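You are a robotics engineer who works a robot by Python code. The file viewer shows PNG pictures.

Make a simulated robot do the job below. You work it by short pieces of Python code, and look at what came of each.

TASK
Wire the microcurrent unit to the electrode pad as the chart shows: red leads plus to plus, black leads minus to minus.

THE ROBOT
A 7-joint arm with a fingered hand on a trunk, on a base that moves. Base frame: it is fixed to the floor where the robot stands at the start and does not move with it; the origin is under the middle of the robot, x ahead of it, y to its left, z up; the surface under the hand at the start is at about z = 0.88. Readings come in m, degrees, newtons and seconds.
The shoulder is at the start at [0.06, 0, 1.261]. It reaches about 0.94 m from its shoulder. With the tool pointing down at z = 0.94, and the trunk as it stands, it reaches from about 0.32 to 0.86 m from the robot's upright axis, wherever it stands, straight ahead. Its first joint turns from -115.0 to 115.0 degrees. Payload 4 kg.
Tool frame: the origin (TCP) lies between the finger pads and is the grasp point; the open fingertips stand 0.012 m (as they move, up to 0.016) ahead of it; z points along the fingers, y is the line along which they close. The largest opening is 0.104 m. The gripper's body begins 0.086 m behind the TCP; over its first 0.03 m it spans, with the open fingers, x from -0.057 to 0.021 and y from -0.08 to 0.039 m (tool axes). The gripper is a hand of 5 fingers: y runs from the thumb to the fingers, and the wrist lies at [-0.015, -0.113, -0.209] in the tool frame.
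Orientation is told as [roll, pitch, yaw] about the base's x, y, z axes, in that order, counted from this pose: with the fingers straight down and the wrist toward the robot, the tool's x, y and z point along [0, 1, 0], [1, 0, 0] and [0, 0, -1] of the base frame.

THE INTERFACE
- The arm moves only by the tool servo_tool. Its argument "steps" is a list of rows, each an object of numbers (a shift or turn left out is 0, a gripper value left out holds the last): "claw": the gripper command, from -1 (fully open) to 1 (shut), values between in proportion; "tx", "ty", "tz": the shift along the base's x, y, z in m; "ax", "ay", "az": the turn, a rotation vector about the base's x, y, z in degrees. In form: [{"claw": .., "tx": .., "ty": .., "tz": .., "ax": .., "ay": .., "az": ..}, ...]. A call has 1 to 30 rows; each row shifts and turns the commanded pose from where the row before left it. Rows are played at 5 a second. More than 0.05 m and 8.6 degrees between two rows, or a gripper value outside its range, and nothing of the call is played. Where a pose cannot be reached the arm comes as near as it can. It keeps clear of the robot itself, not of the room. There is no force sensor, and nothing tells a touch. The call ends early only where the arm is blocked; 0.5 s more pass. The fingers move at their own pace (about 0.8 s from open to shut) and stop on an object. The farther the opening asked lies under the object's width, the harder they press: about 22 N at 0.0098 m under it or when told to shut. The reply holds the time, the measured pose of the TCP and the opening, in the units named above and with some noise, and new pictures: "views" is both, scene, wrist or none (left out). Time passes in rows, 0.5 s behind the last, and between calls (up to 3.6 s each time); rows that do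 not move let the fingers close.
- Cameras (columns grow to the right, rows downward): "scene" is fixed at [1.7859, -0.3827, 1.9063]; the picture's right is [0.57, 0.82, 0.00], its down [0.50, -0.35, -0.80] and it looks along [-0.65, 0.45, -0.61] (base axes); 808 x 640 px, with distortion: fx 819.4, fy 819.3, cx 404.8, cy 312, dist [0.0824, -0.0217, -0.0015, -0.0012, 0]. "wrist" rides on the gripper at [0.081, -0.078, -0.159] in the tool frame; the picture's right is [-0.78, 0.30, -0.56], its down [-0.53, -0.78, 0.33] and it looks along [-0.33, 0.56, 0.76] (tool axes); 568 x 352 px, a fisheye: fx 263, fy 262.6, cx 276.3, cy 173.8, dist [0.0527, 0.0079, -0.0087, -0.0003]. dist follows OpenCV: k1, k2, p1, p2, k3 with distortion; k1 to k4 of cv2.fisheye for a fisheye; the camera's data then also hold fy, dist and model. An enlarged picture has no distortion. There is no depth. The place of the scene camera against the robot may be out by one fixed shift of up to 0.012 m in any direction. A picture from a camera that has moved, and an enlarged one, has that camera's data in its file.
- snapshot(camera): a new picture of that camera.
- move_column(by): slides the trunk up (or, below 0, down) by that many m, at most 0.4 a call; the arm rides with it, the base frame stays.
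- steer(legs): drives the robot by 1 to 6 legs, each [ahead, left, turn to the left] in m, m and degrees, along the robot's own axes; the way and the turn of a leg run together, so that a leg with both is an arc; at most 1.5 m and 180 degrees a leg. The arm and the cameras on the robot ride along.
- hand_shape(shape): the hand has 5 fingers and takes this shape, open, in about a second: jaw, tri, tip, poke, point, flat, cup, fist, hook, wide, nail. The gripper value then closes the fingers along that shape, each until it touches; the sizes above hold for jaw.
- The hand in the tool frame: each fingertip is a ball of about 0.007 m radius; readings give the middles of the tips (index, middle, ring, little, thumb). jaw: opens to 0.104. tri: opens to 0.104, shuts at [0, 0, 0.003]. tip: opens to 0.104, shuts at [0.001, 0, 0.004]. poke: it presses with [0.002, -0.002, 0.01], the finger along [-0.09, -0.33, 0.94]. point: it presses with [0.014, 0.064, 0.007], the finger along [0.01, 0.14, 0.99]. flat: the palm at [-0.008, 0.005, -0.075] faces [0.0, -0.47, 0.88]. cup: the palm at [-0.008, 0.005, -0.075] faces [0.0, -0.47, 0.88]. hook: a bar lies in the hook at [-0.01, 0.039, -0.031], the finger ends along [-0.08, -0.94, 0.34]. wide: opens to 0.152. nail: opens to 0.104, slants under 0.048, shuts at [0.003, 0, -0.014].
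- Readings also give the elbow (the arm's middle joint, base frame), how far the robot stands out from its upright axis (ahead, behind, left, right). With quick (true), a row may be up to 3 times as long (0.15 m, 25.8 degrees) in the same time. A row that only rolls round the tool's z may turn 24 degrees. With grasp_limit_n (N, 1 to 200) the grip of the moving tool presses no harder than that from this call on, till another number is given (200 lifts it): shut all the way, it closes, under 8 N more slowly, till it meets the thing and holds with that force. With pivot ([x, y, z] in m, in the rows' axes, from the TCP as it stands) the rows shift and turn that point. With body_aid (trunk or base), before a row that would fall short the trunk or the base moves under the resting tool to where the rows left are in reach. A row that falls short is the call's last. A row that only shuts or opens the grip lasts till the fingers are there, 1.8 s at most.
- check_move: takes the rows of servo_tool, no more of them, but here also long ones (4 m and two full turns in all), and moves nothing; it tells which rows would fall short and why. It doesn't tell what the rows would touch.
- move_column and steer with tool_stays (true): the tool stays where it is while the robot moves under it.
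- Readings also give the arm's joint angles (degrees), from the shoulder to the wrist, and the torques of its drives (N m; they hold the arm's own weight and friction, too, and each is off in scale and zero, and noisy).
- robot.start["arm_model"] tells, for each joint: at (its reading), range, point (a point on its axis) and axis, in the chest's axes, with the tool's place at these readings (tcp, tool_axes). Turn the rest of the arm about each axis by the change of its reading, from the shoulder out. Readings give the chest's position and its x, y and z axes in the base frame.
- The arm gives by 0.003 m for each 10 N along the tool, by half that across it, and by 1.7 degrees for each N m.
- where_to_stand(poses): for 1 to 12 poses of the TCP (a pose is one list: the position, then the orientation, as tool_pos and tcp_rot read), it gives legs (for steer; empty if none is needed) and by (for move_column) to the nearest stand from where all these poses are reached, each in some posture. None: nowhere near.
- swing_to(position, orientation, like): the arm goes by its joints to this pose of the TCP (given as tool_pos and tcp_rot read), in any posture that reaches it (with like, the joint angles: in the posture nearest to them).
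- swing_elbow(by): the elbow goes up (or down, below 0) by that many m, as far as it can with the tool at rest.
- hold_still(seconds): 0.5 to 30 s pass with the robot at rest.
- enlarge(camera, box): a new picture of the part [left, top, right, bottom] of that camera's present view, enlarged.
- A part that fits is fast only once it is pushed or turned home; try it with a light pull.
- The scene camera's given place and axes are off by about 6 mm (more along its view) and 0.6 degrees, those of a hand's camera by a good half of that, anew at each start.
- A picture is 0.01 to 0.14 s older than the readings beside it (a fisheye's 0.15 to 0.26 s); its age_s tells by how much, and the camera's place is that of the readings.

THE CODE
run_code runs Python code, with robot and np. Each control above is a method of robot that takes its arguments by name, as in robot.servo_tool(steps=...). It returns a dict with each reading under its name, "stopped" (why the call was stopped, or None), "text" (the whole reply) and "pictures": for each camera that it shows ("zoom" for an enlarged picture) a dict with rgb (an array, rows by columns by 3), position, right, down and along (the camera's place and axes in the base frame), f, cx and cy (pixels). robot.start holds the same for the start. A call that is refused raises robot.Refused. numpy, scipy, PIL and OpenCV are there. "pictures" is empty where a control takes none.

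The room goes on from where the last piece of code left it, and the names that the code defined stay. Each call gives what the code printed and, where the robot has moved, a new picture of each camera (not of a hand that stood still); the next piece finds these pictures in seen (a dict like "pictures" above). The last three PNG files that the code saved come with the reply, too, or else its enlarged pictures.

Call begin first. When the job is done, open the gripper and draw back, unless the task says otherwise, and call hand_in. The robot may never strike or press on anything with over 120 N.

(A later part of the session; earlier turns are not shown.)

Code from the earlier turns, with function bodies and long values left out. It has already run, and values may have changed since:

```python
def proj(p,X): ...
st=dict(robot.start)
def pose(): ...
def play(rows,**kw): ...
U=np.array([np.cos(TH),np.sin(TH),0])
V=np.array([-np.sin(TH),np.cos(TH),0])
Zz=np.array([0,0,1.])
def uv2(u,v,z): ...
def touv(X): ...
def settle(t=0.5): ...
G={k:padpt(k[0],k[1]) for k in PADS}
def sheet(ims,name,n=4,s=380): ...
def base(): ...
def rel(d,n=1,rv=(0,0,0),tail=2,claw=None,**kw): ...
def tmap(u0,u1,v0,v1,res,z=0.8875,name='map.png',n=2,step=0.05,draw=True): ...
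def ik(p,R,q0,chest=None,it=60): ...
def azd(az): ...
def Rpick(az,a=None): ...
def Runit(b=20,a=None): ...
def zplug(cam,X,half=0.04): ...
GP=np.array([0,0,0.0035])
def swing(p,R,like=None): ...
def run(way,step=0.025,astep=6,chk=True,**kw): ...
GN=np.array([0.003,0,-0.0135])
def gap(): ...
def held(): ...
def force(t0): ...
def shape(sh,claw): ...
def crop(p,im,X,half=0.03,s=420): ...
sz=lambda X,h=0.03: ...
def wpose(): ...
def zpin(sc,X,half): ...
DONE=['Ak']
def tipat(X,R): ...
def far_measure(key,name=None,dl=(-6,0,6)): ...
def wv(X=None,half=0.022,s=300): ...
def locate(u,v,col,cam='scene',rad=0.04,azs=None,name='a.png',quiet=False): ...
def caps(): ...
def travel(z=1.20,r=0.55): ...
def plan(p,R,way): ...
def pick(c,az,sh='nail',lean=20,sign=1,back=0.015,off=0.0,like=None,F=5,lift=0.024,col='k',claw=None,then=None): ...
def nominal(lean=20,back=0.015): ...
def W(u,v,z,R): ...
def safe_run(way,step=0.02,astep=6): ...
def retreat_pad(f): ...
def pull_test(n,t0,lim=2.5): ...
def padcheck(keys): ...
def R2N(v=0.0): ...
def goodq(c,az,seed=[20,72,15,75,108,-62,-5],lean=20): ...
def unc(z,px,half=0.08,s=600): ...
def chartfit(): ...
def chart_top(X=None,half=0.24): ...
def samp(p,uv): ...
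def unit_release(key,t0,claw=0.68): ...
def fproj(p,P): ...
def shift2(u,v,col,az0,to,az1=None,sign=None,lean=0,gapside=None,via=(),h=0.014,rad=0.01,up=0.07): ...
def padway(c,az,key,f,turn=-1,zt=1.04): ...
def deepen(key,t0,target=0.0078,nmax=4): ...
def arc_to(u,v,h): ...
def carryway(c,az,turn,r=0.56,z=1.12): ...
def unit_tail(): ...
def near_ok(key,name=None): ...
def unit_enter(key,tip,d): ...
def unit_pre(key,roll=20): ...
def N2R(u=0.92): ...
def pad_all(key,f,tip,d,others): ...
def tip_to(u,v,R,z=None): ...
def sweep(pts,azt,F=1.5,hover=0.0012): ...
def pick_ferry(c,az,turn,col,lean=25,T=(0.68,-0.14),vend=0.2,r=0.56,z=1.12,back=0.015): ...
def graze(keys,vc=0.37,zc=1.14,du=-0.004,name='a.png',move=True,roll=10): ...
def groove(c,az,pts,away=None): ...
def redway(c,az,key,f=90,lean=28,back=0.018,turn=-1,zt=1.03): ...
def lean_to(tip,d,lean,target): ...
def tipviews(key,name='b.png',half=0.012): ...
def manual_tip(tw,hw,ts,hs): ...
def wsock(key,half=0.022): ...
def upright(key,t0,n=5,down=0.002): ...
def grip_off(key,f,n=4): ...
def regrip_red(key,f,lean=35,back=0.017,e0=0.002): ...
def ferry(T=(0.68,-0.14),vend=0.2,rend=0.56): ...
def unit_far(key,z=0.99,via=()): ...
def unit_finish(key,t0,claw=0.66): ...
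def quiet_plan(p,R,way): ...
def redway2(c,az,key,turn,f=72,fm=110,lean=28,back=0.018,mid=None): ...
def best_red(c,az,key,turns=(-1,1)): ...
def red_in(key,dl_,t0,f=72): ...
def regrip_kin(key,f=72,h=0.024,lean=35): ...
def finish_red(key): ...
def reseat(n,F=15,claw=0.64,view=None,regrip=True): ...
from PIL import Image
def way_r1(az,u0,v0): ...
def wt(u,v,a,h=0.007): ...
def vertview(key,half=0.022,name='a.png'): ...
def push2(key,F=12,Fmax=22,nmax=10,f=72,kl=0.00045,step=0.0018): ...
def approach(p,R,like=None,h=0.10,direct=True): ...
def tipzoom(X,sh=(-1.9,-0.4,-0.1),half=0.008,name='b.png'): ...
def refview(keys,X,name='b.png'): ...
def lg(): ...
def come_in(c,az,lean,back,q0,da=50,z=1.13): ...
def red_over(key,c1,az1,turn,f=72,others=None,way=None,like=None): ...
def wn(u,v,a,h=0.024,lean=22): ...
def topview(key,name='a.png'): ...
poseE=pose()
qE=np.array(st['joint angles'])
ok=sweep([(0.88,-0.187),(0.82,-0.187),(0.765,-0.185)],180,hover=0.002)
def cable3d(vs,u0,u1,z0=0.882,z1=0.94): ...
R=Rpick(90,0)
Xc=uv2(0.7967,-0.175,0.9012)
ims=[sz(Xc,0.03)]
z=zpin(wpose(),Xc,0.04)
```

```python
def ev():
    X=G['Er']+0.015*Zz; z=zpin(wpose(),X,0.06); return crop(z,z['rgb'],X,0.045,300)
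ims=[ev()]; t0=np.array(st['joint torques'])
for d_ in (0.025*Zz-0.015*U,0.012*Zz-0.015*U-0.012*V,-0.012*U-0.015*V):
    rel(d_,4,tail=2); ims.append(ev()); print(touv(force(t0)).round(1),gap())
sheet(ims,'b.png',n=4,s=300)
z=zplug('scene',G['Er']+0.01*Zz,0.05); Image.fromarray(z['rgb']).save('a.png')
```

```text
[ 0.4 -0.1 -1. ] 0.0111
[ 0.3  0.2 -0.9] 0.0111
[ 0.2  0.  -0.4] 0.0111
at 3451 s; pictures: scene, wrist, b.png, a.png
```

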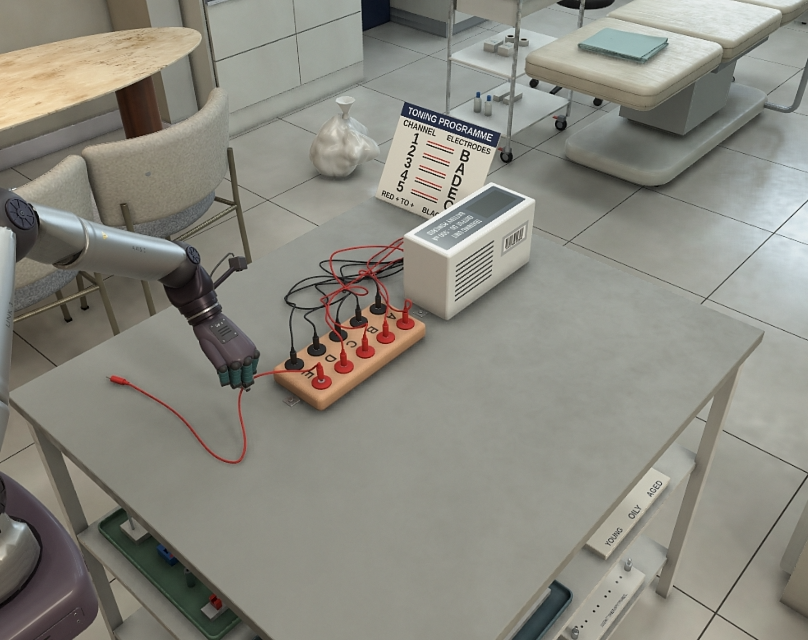

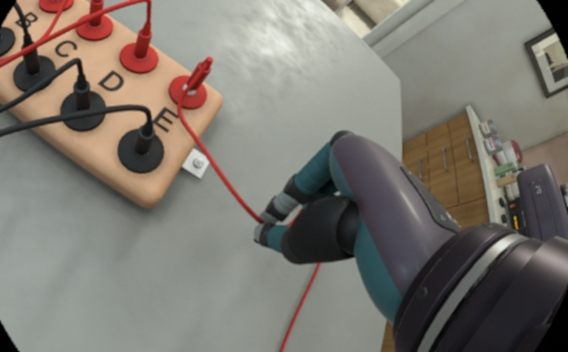

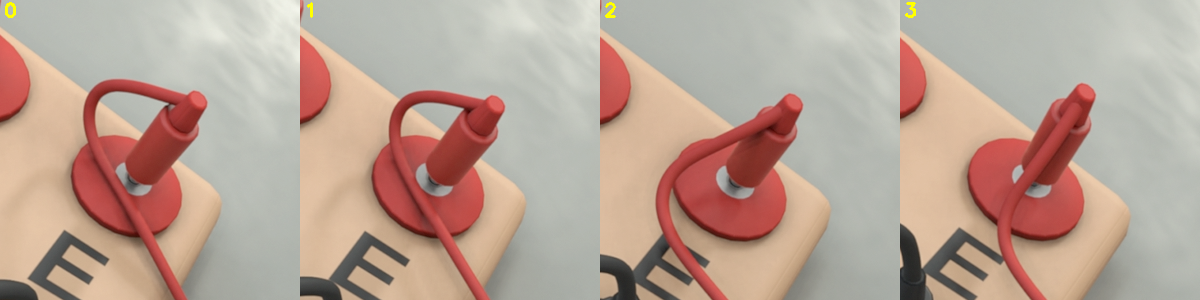

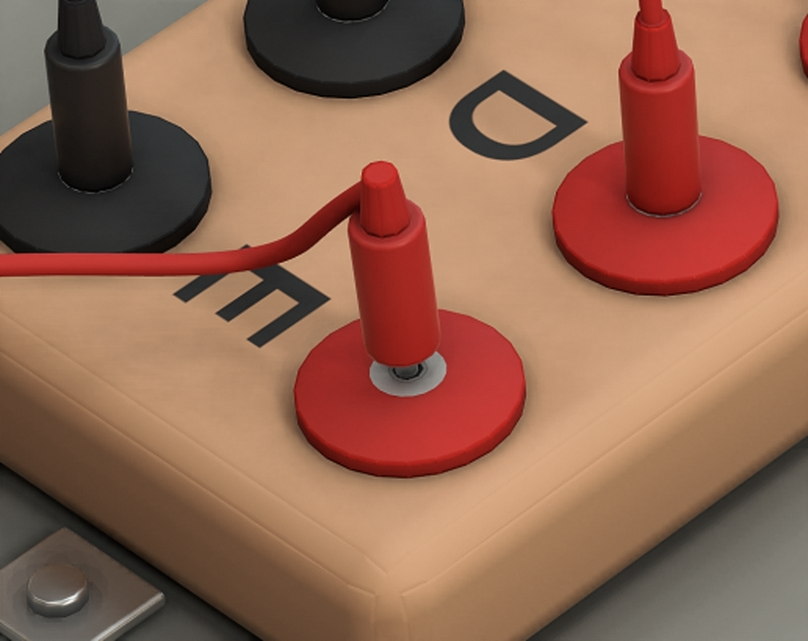

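```python
ims=[]
for q in ((0.785,-0.226,0.936),(0.822,-0.241,0.922),(0.826,-0.238,0.895)):
    run([(uv2(*q)-R@GP,R)],step=0.008,chk=False); ims.append(ev())
play([{'claw':0.66},{},{}]); rel(0.07*Zz,4); ims.append(ev()); sheet(ims,'b.png',n=4,s=300)
z=zplug('scene',G['Er']+0.01*Zz,0.05); Image.fromarray(z['rgb']).save('a.png')
```

```text
t 3456.4 uvz [ 0.7831 -0.2269  0.9377] rot [0.2, -0.1, 13.5] open 0.0 q [-49.5, 66.2, -29.9, 77.4, -4.5, 60.4, 124.3]
t 3458.3 uvz [ 0.8243 -0.2404  0.9255] rot [0.2, -0.1, 13.5] open 0.0 q [-48.5, 65.2, -30.7, 84.4, -5.0, 53.7, 123.3]
t 3459.8 uvz [ 0.8251 -0.2391  0.8987] rot [-0.1, 0.1, 13.5] open 0.0 q [-47.3, 68.8, -29.8, 82.5, -4.2, 52.1, 123.6]
at 3463 s; pictures: scene, wrist, b.png, a.png
```

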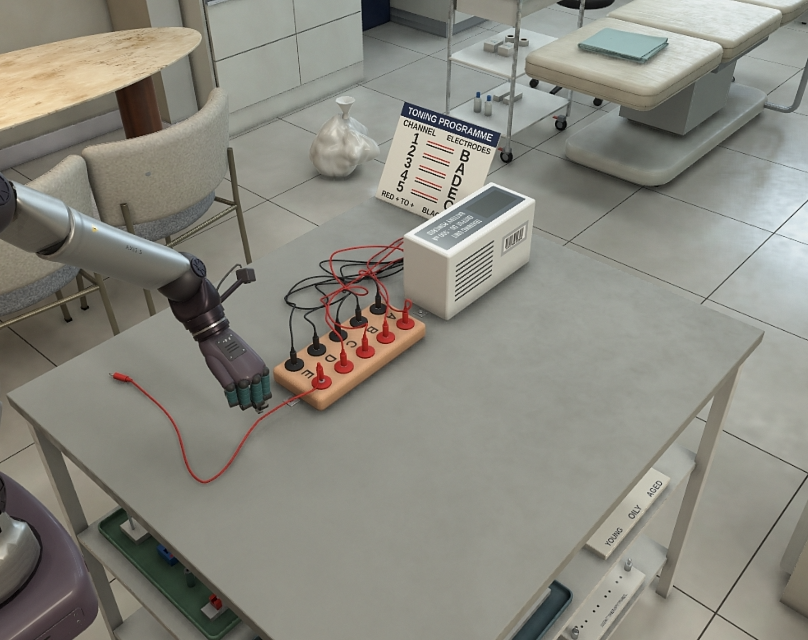

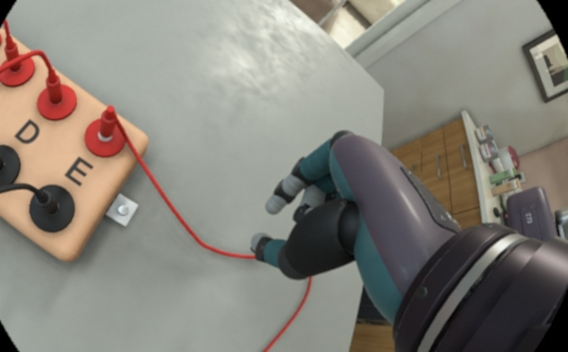

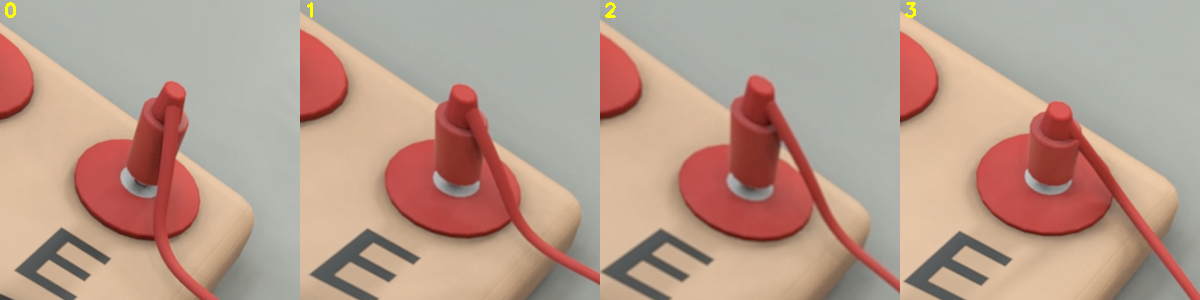

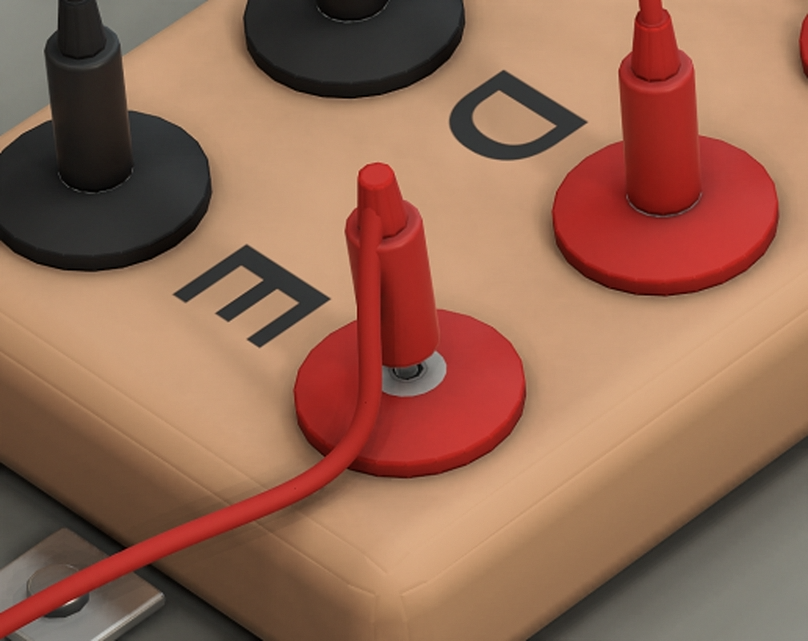

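```python
pE,RE=poseE; pE=pE-0.0015*V-0.001*U+0.001*Zz
rel(0.16*Zz-0.03*V,5); shape('nail',0.62)
pa=pE-0.07*V+0.17*Zz; qa=ik(pa,RE,qE,it=60)[0]; print(qa.round())
swing(pa,RE,like=qa)
run([(pE-0.06*azd(100)+0.06*Zz,RE),(pE-0.03*azd(95)+0.012*Zz,RE)],step=0.02); ims=[wsock('Er',0.03)]
t0=np.array(st['joint torques'])
run([(pE-0.012*V+0.003*Zz,RE)],step=0.006,chk=False); ims.append(wsock('Er',0.03))
run([(pE,RE)],step=0.004,chk=False); ims.append(wsock('Er',0.03)); sheet(ims,'b.png',n=3,s=300); grip_off('Er',90,3); vertview('Er')
```

```text
[-19.  37. -22. 112. -61. -52. -26.]
t 3471.7 uvz [ 0.8296 -0.1502  1.1103] rot [-55.0, -0.2, -166.3] open 0.0192 q [-18.3, 36.9, -21.7, 111.9, -60.9, -51.6, -26.9]
t 3474.1 uvz [ 0.8325 -0.1094  0.9501] rot [-55.0, -0.2, -166.3] open 0.0192 q [-13.8, 64.0, -16.9, 97.3, -48.0, -58.5, -39.1]
t 3475.6 uvz [ 0.8289 -0.092   0.9409] rot [-54.8, -0.1, -165.8] open 0.0192 q [-13.3, 66.4, -16.7, 92.8, -49.2, -57.2, -37.1]
t 3477.1 uvz [ 0.8273 -0.0803  0.9388] rot [-54.8, -0.1, -166.2] open 0.0192 q [-13.1, 67.3, -16.6, 90.4, -49.4, -56.0, -35.9]
grip centre: along f -1.3, left 5.3, up 21.8 mm
at 3479 s; pictures: scene, wrist, b.png, a.png
```

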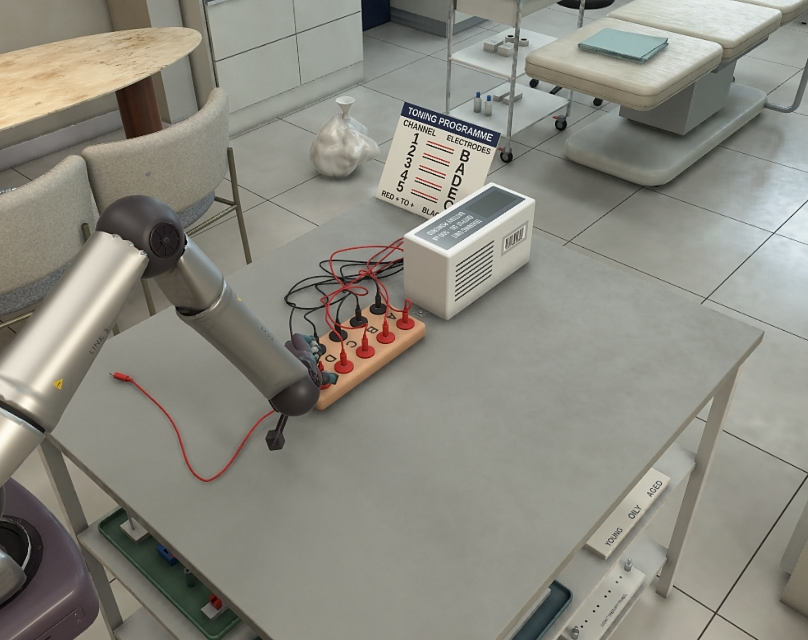

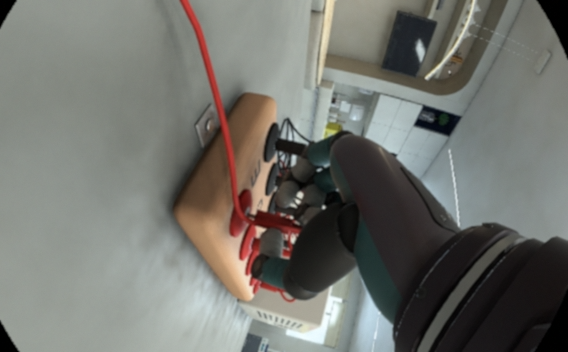

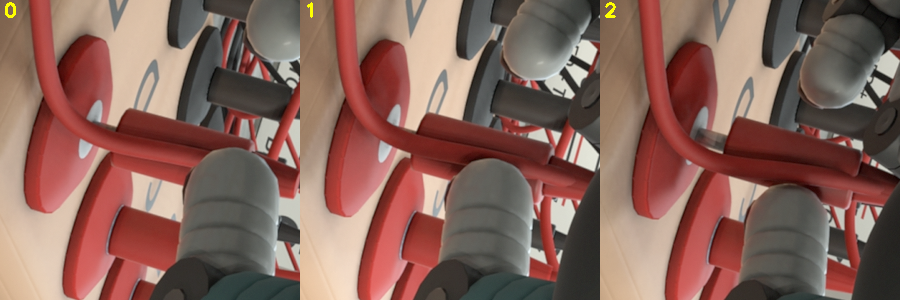

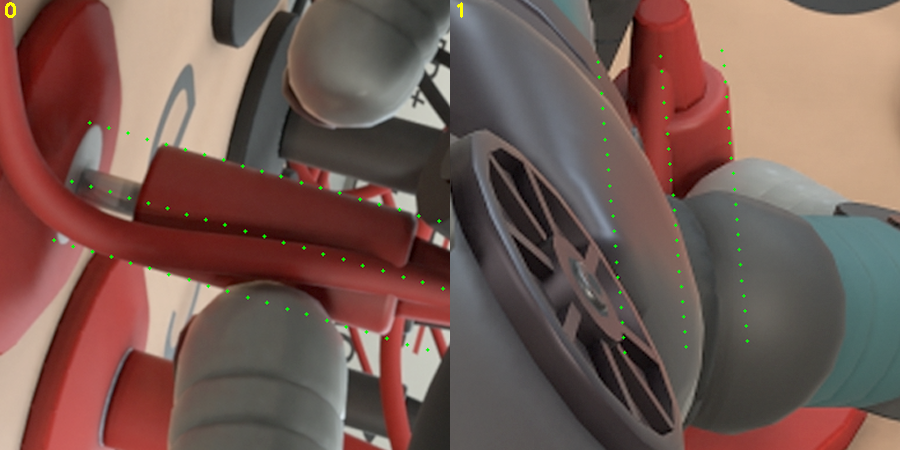

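```python
rel(0.002*U+0.0005*V+0.0007*Zz,2); tA=np.array(st['joint torques']); play([{'claw':1.0},{},{}],grasp_limit_n=5); o=grip_off('Er',90,3); print(gap(),touv(force(tA)).round(1)); vertview('Er')
```

```text
grip centre: along f -1.2, left 0.8, up 22.1 mm
0.0206 [ 0.  -1.   1.9]
at 3483 s; pictures: scene, wrist, a.png
```

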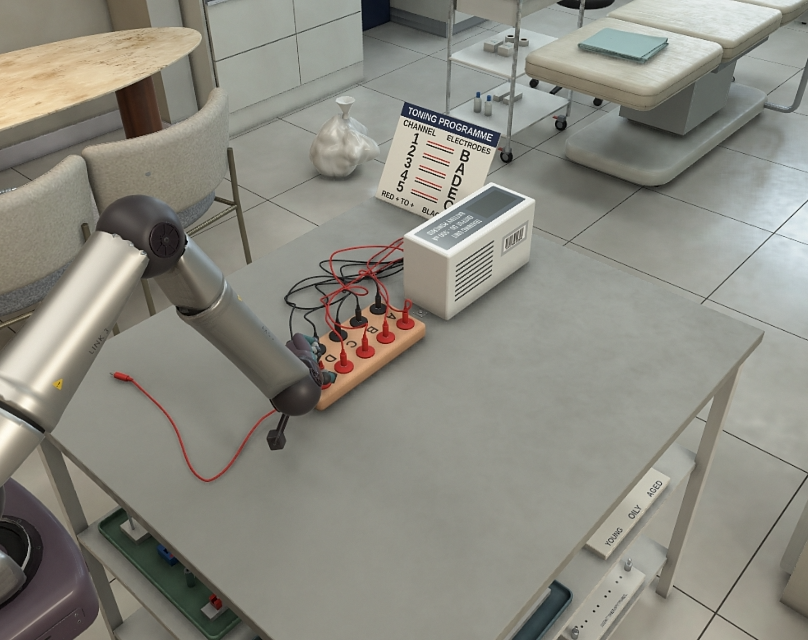

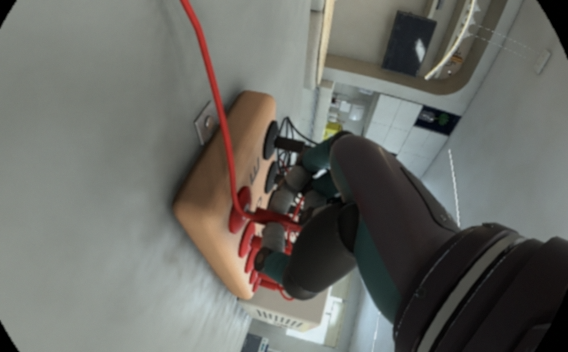

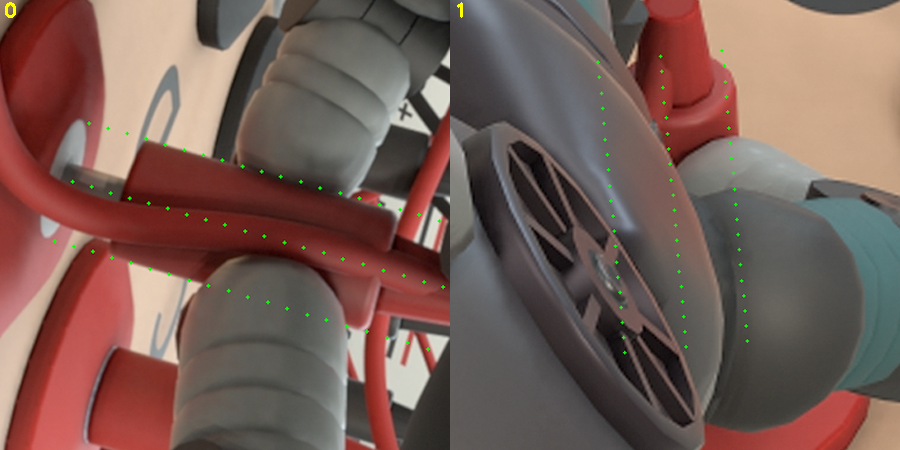

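```python
play([{'claw':0.66},{},{}]); rel(0.0016*V,1); play([{'claw':1.0},{},{}],grasp_limit_n=5); o=grip_off('Er',90,3); print(gap())
def push2(key,F=12,Fmax=22,nmax=10,kl=0.00045,step=0.0018,kv=0.00012):
    t0=np.array(st['joint torques']); ims=[]; log=[]; p0=pose()[0]
    play([{'claw':1.0},{},{}],grasp_limit_n=F); fl=force(t0); ims.append(wsock(key)); fm=0; snap_=False
    for i in range(nmax):
        side=np.clip((fl@U)*kl,-0.0009,0.0009); fw=np.clip((fl@V)*kv,-0.0006,0.0006)
        rel(-step*Zz+side*U+fw*V,1,tail=1); fl=force(t0); log.append((round(float((p0-pose()[0])[2]*1000),1),touv(fl).round(1).tolist(),round(gap()*1000,1))); ims.append(wsock(key))
        if not held() or fl[2]>Fmax: break
        if snap_ and fl[2]>15: break
        if fm>5.5 and fl[2]<fm-2.5: snap_=True; log.append('snap')
        fm=max(fm,fl[2])
    print(log); sheet(ims[-6:] if len(ims)>6 else ims,'a.png',n=3,s=300); return t0
if held(): t0=push2('Er',F=14,Fmax=21,nmax=11); vertview('Er',name='b.png')
```

```text
grip centre: along f -0.1, left -0.1, up 23.3 mm
0.0212
[(0.6, [-0.1, -3.6, 5.8], 21.3), (1.3, [-0.5, -2.5, 8.9], 20.5), (2.2, [0.8, -5.0, 13.1], 20.5), (2.7, [0.4, -5.7, 16.4], 20.4), (3.9, [-0.4, -5.2, 19.5], 19.3), (5.1, [0.1, -6.9, 20.3], 19.6), (5.5, [0.6, -4.5, 20.2], 19.6), (7.7, [0.7, -6.4, 22.4], 21.7)]
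at 3493 s; pictures: scene, wrist, a.png, b.png
```

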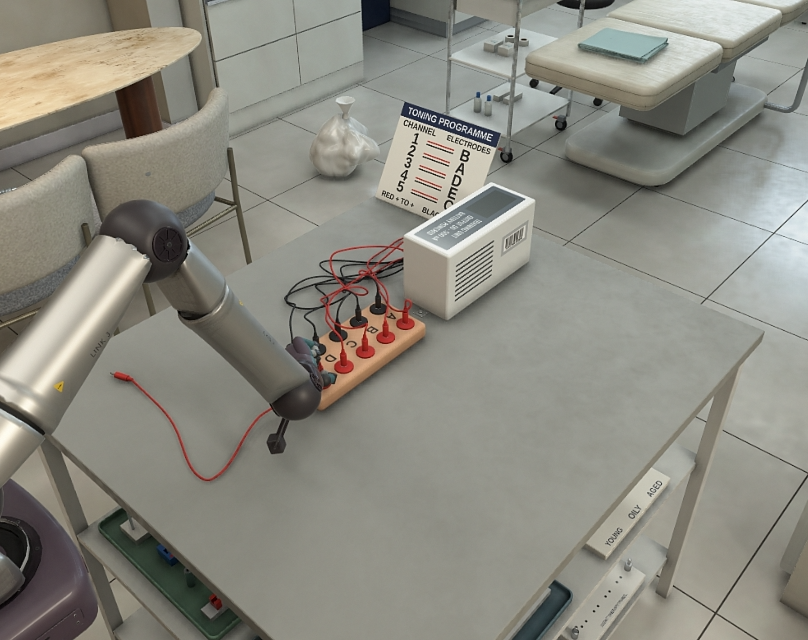

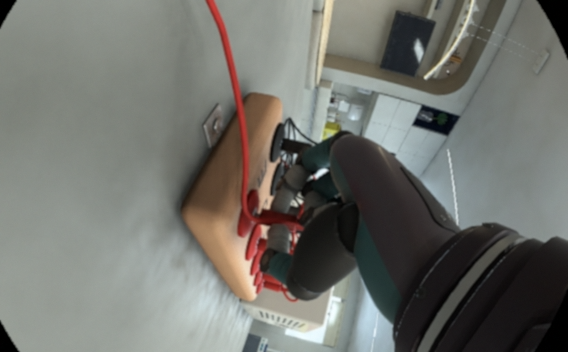

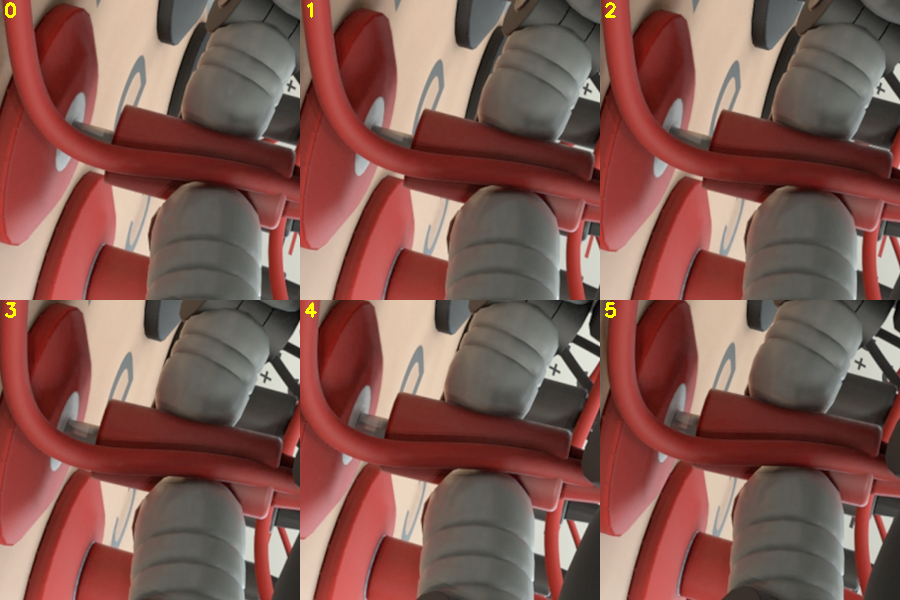

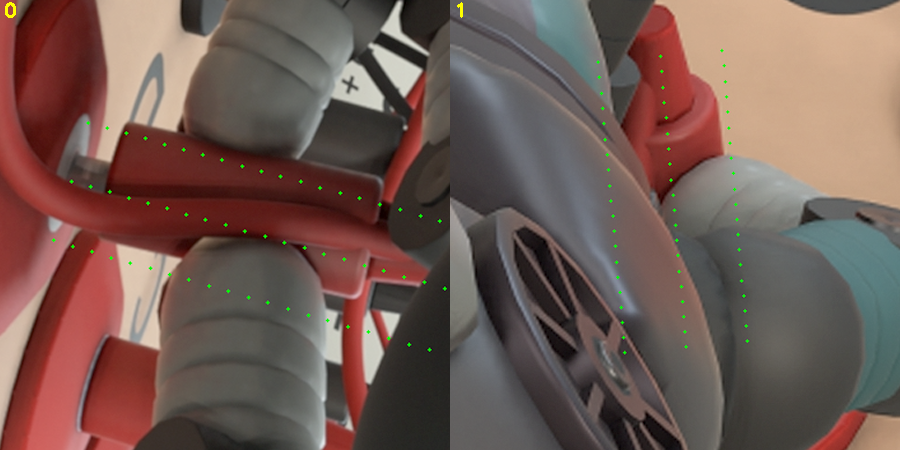

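```python
ims=[]
for d_ in (0.0009*U,0.0009*U,0.0004*U+0.0006*V):
    rel(d_,1,tail=2); f=touv(force(t0)); print(f.round(1),gap(),st['tool_pos'][2]); ims.append(wsock('Er'))
    if f[2]<17: break
sheet(ims,'a.png',n=3,s=300); vertview('Er',name='b.png')
```

```text
[-0.6 -4.  20.2] 0.0217 0.9324
[-2.7 -3.4 14.1] 0.0203 0.9284
at 3495 s; pictures: scene, wrist, a.png, b.png
```

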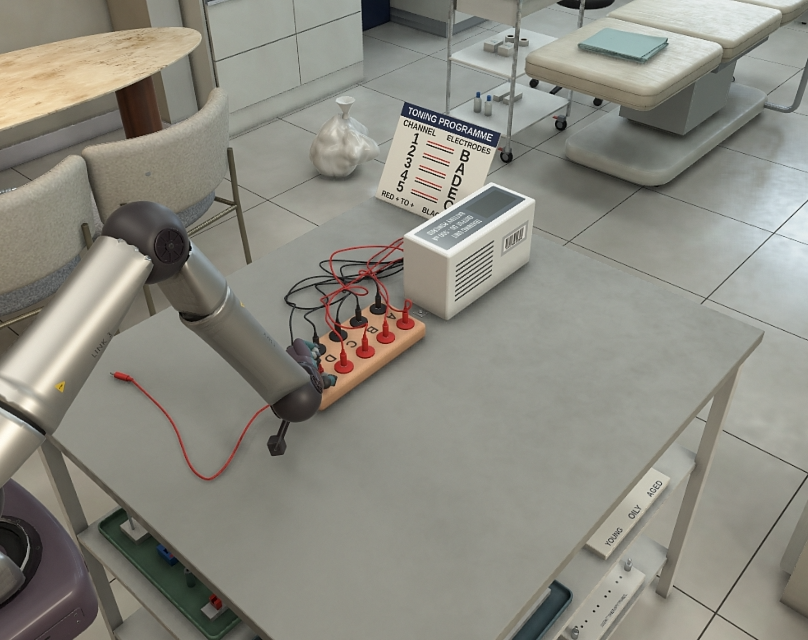

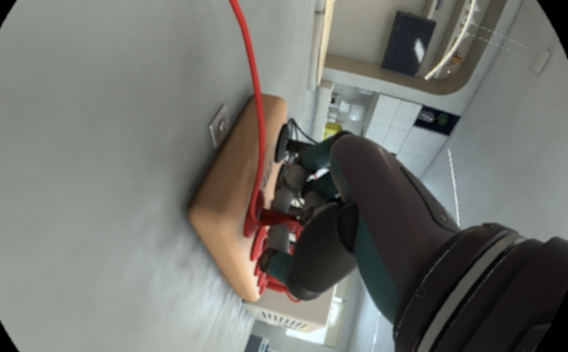

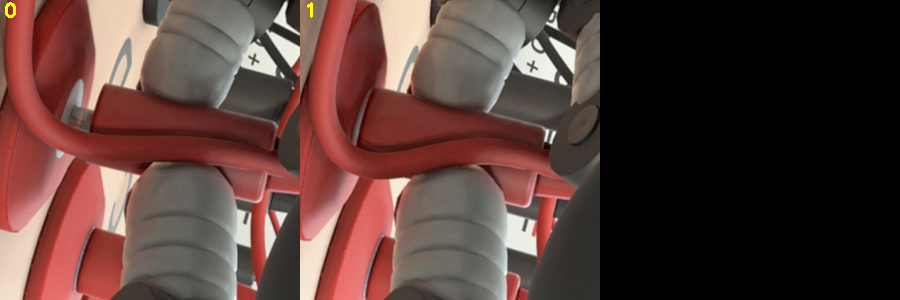

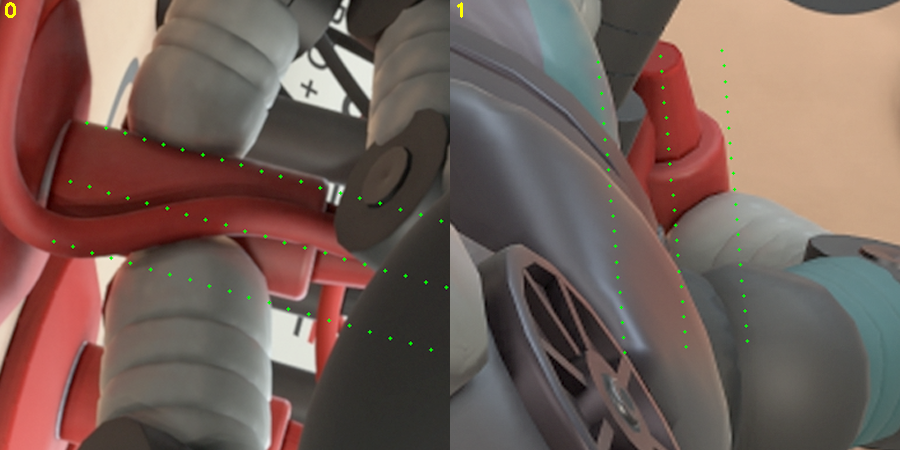

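```python
rel(-0.001*Zz-0.0006*U,1,tail=1); print(touv(force(t0)).round(1))
okp=pull_test(-Zz,t0); play([{'claw':0.62},{},{}]); print(okp); vertview('Er',name='b.png')
rel(0.002*U,1,tail=0); retreat_pad(95); rel(0.12*Zz-0.06*V,4); travel(r=0.42,z=1.25); print(padcheck(['Cr','Dr','Er']))
tmap(0.42,1.05,-0.46,0.1,0.0008)
```

```text
[-1.8 -3.3 14.7]
pull [(-0.1, 12.5), (-1.5, 7.8), (-1.7, 6.9), (-2.0, 2.0), (-2.3, 1.6), (-2.1, -1.6), (-3.0, -4.3)] gap 0.0201
True
t 3510.1 uvz [ 0.9489 -0.3507  1.25  ] rot [-0.3, 0.2, 103.3] open 0.02 q [3.8, -14.0, 0.3, 125.1, 3.4, 32.1, -5.6]
Cr shoulder gap mm [-0.3] axis [-0.009 -0.002 -1.   ] ['22/40+1']
Dr shoulder gap mm [-0.2] axis [-0.009 -0.006 -1.   ] ['21/40+1']
Er shoulder gap mm [0.0] axis [-0.029 -0.02  -0.999] ['21/40+0']
[-0.0003, -0.0002, 0.0]
at 3510 s; pictures: scene, wrist, b.png, c.png, map.png
```

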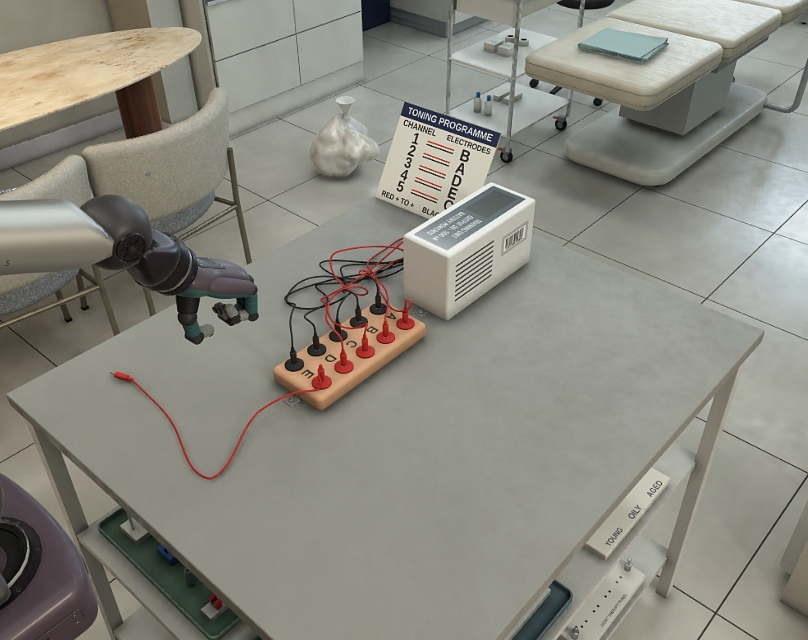

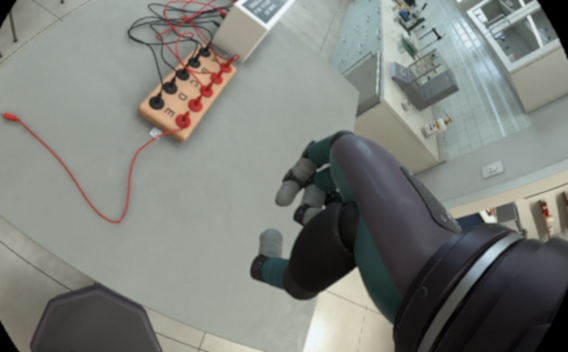

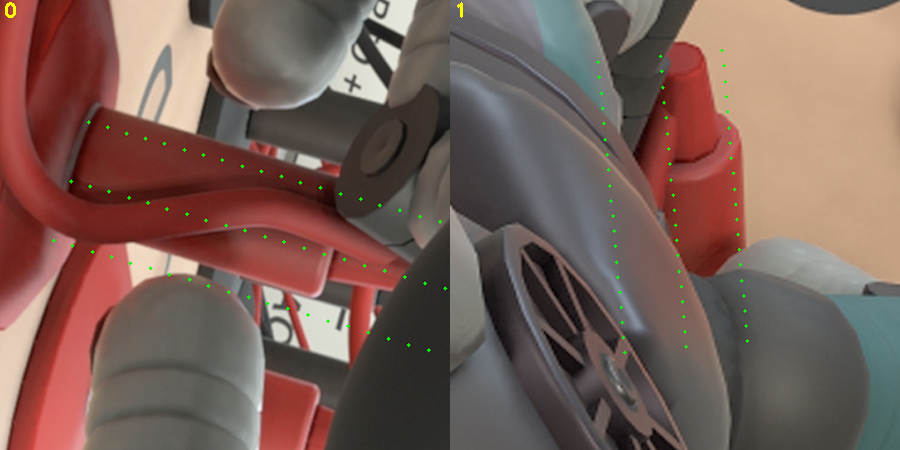

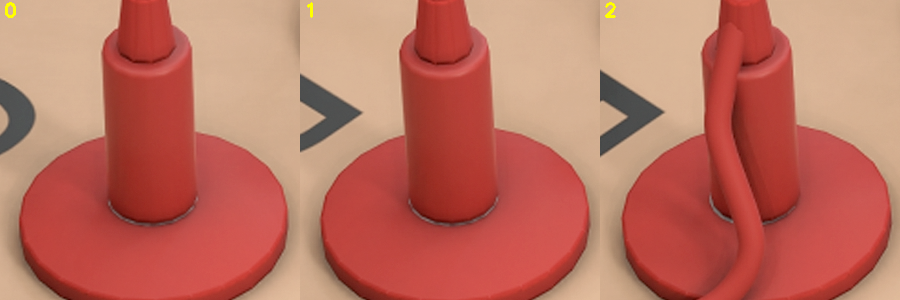

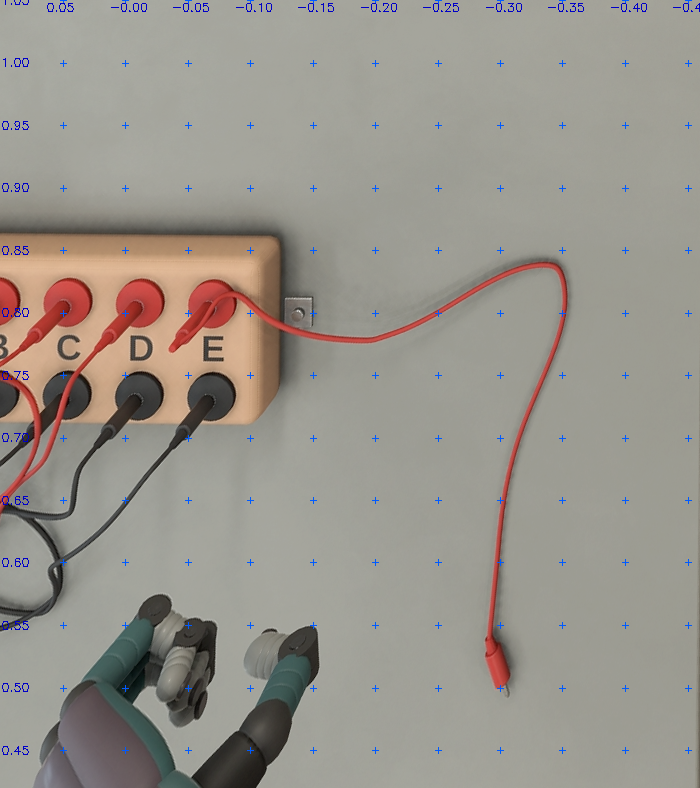

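```python
DONE.append('Er'); R2N(-0.29)
c,az,s=locate(0.52,-0.298,'r',rad=0.015,azs=np.arange(180,221,4)); az%=360
nominal(); u0,v0=touv(c-0.0165*azd(az))[:2]
way=[W(u0+0.01,v0,0.96,Rpick(az-5,22)),W(0.63,-0.31,1.10,Rpick(az-50,20)),W(0.72,-0.30,1.21,Rpick(az-100,20)),W(0.74,-0.27,1.29,Rpick(az-150,20)),W(0.73,-0.235,1.33,Rpick(0,20))]
Rk=Rpick(az,25); ql=plan(c-0.0165*azd(az)-Rk@GN,Rk,way+unit_tail())
if ql is not None:
    ok=pick(c,az,like=ql,col='r',lean=25,back=0.0175); ims=[wv()]
    if ok:
        for w in way:
            ok=safe_run([w],step=0.02); ims.append(wv()); print(gap())
            if not ok: break
    sheet(ims,'a.png',n=3,s=300)
```

```text
t 3513.1 uvz [ 0.9494 -0.2213  1.2011] rot [0.0, 0.1, 103.3] open 0.02 q [3.4, 11.5, 1.1, 109.3, 2.9, 22.3, -4.5]
base [ 0.948 -0.792 90.2  ] out [0.605, 0.276, 0.276, 0.276]
base [ 0.056 -0.794 89.7  ] out [0.605, 0.276, 0.276, 0.276]
base [ 0.063 -0.804  1.4  ] out [0.605, 0.276, 0.276, 0.276]
base [ 0.097 -0.285 -0.3  ] out [0.606, 0.276, 0.276, 0.276]
scene plug mid [ 0.518  -0.2974] az 197.8 score 1.30 err 0.10
plan 24 [  26.   74.   24.   80.   -2.   67. -109.] [-56.  80. -49.  70.  15.  47. 126.] 38 0.0 1.3
plan -625 [ -12.   77.  -32.   80. -127.  -83.   37.] [ -60.  113. -105.   70.  -96.  -75.  172.] 0 0.607 1.11
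t 3529.7 uvz [ 0.5185 -0.2971  1.1807] rot [25.0, 0.2, 121.1] open 0.02 q [30.9, 37.4, 31.4, 85.5, 9.7, 94.8, -101.0]
t 3531.7 uvz [ 0.5187 -0.297   0.9743] rot [25.2, -0.3, 121.6] open 0.02 q [27.4, 60.1, 26.1, 86.7, 1.8, 73.4, -107.1]
t 3534.1 uvz [ 0.5464 -0.2896  0.918 ] rot [24.8, 0.2, 121.2] open 0.0219 q [24.2, 69.3, 24.9, 78.2, 0.5, 71.7, -107.1]
scene plug mid [ 0.5281 -0.2952] az 184.3 score 0.75 err 0.07
wrist plug mid [ 0.5184 -0.2971] az 198.4 score 1.29 err 0.03
t 3535.5 uvz [ 0.5159 -0.2951  0.8897] rot [25.2, -0.3, 121.8] open 0.0219 q [25.9, 71.3, 23.9, 82.2, -0.9, 67.4, -109.4]
touch [(0.8752, np.float64(-0.7)), (0.8745, np.float64(-0.7)), (0.8738, np.float64(3.0)), (0.8736, np.float64(7.3))]
gap 0.0241 0.0224 open 0.0058
t 3543.8 uvz [ 0.5315 -0.2975  0.9456] rot [22.3, 0.1, 116.5] open 0.0058 q [28.9, 63.3, 26.0, 86.0, 3.2, 67.4, -107.3]
0.0224
t 3546.8 uvz [ 0.6259 -0.3082  1.0864] rot [19.6, 0.1, 71.1] open 0.0057 q [37.3, 46.3, 28.3, 87.2, 24.4, 58.9, -81.7]
0.022
t 3549.6 uvz [ 0.7215 -0.2974  1.1964] rot [20.1, -0.1, 21.4] open 0.0057 q [26.9, 29.8, 18.9, 89.7, 33.9, 36.0, -37.7]
0.022
t 3552.9 uvz [ 0.7421 -0.2677  1.2772] rot [20.2, -0.2, -28.9] open 0.006 q [-26.6, 20.2, -28.3, 90.2, -7.7, 32.6, 56.9]
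0.022199999999999998
t 3556.1 uvz [ 0.7313 -0.2353  1.3145] rot [19.9, 0.2, -76.3] open 0.006 q [-46.1, 34.6, -45.7, 69.3, -16.0, 72.7, 108.0]
0.022199999999999998
at 3556 s; pictures: scene, wrist, w.png, a.png
```

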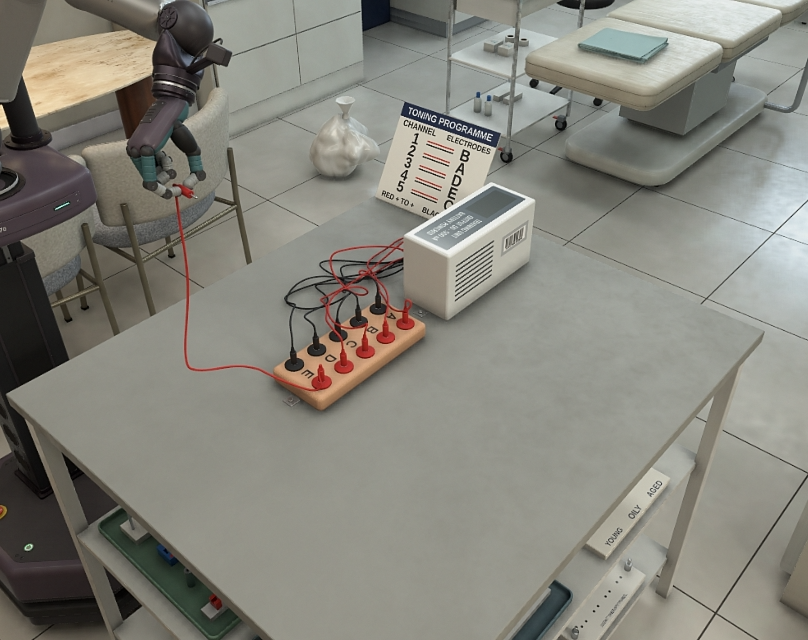

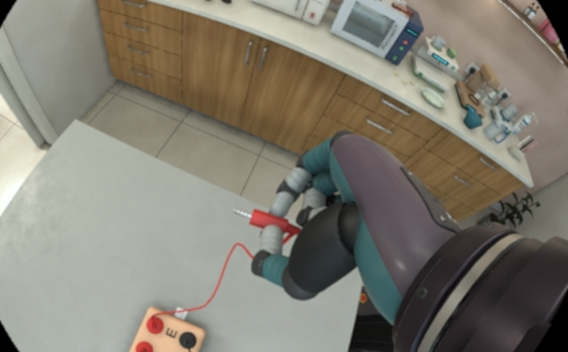

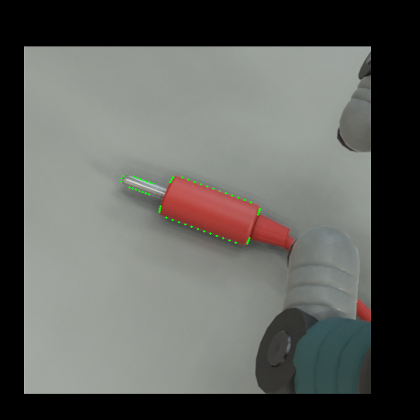

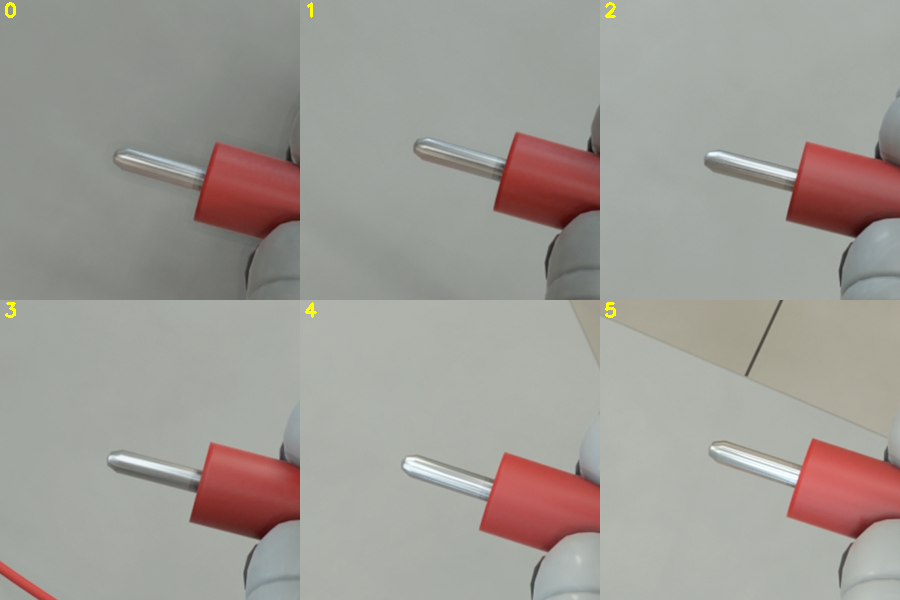

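```python
ok=safe_run([W(0.76,-0.235,1.41,Rpick(0,20))])
r=arc_to(0.10,-0.10,0); print(base(),touv(pose()[0]),gap())
Image.fromarray(robot.snapshot(camera='scene')['pictures']['scene']['rgb']).save('a.png')
if held(): r=arc_to(0.095,0.03,0); print(base(),touv(pose()[0]),gap())
```

```text
t 3558.2 uvz [ 0.7624 -0.2397  1.3967] rot [19.9, 0.2, -76.3] open 0.0065 q [-36.8, 38.5, -43.9, 47.6, -12.3, 86.0, 99.0]
(np.float64(0.10244693335460142), np.float64(-0.10316625342735798), -0.09999999999999964) [ 0.7649 -0.0545  1.3972] 0.0219
(np.float64(0.09340169796806752), np.float64(0.026220274916214915), -0.1999999999999993) [0.7573 0.0777 1.3979] 0.0219
at 3562 s; pictures: scene, wrist, a.png
```

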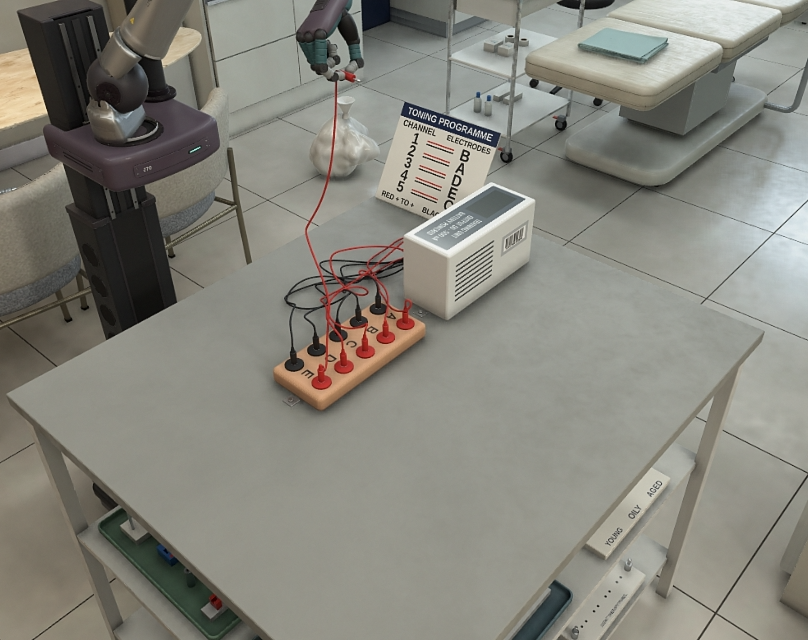

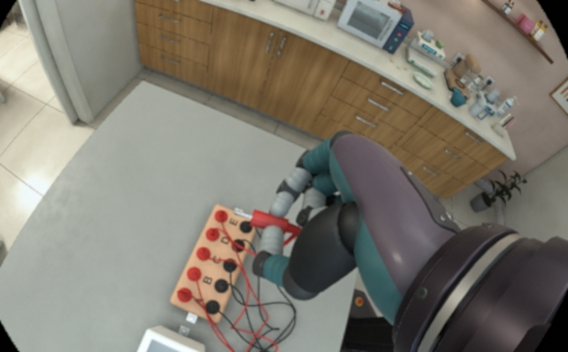

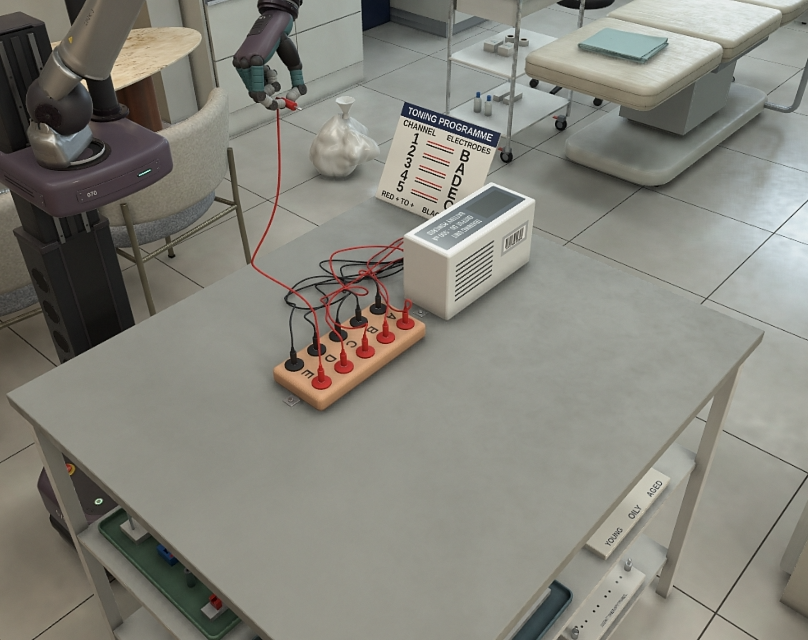

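```python
ok=safe_run([W(0.73,0.075,1.28,Rpick(0,20))])
r=arc_to(0.09,0.19,0); print(base(),touv(pose()[0]),gap())
Ru=Runit(12,20)
ok=ok and held() and safe_run([(tipat(uv2(*q),Ru),Ru) for q in [(0.70,0.27,1.19),(0.655,0.29,1.09),(0.635,0.295,1.005)]])
if ok: tip,d=far_measure('4r','c.png',dl=(-20,-15,-10,-5,0,5,10)); print(touv(tip),touv(d))
```

```text
t 3566.6 uvz [0.7314 0.0715 1.2657] rot [19.9, 0.0, -76.6] open 0.0065 q [-45.4, 37.3, -45.3, 74.2, -15.3, 66.3, 110.8]
(np.float64(0.09342919517033008), np.float64(0.18654360211442356), 0.1999999999999993) [0.7291 0.24   1.2663] 0.0219
t 3574.1 uvz [0.6038 0.2924 0.9927] rot [19.8, 12.1, -76.7] open 0.0062 q [-55.3, 49.6, -38.5, 108.5, -4.9, 27.1, 131.7]
front [17.3 -6.5 -3.8] lean 22.8 side -3.1 back 17.1 off [-1.4 -1.3  3.1] skew 0.8 ['18/31+7', '28/29+7'] gap 0.0219
   pnp 4r rot [-0.    0.01 -0.  ] shift [-0.7 -0.3 -0.3] res 0.00
   dist 188.7 skew 0.1 front [17.4 -6.7 -4.1]
[0.6322 0.2974 1.0027] [ 0.9973  0.0608 -0.04  ]
at 3574 s; pictures: scene, wrist, c.png
```

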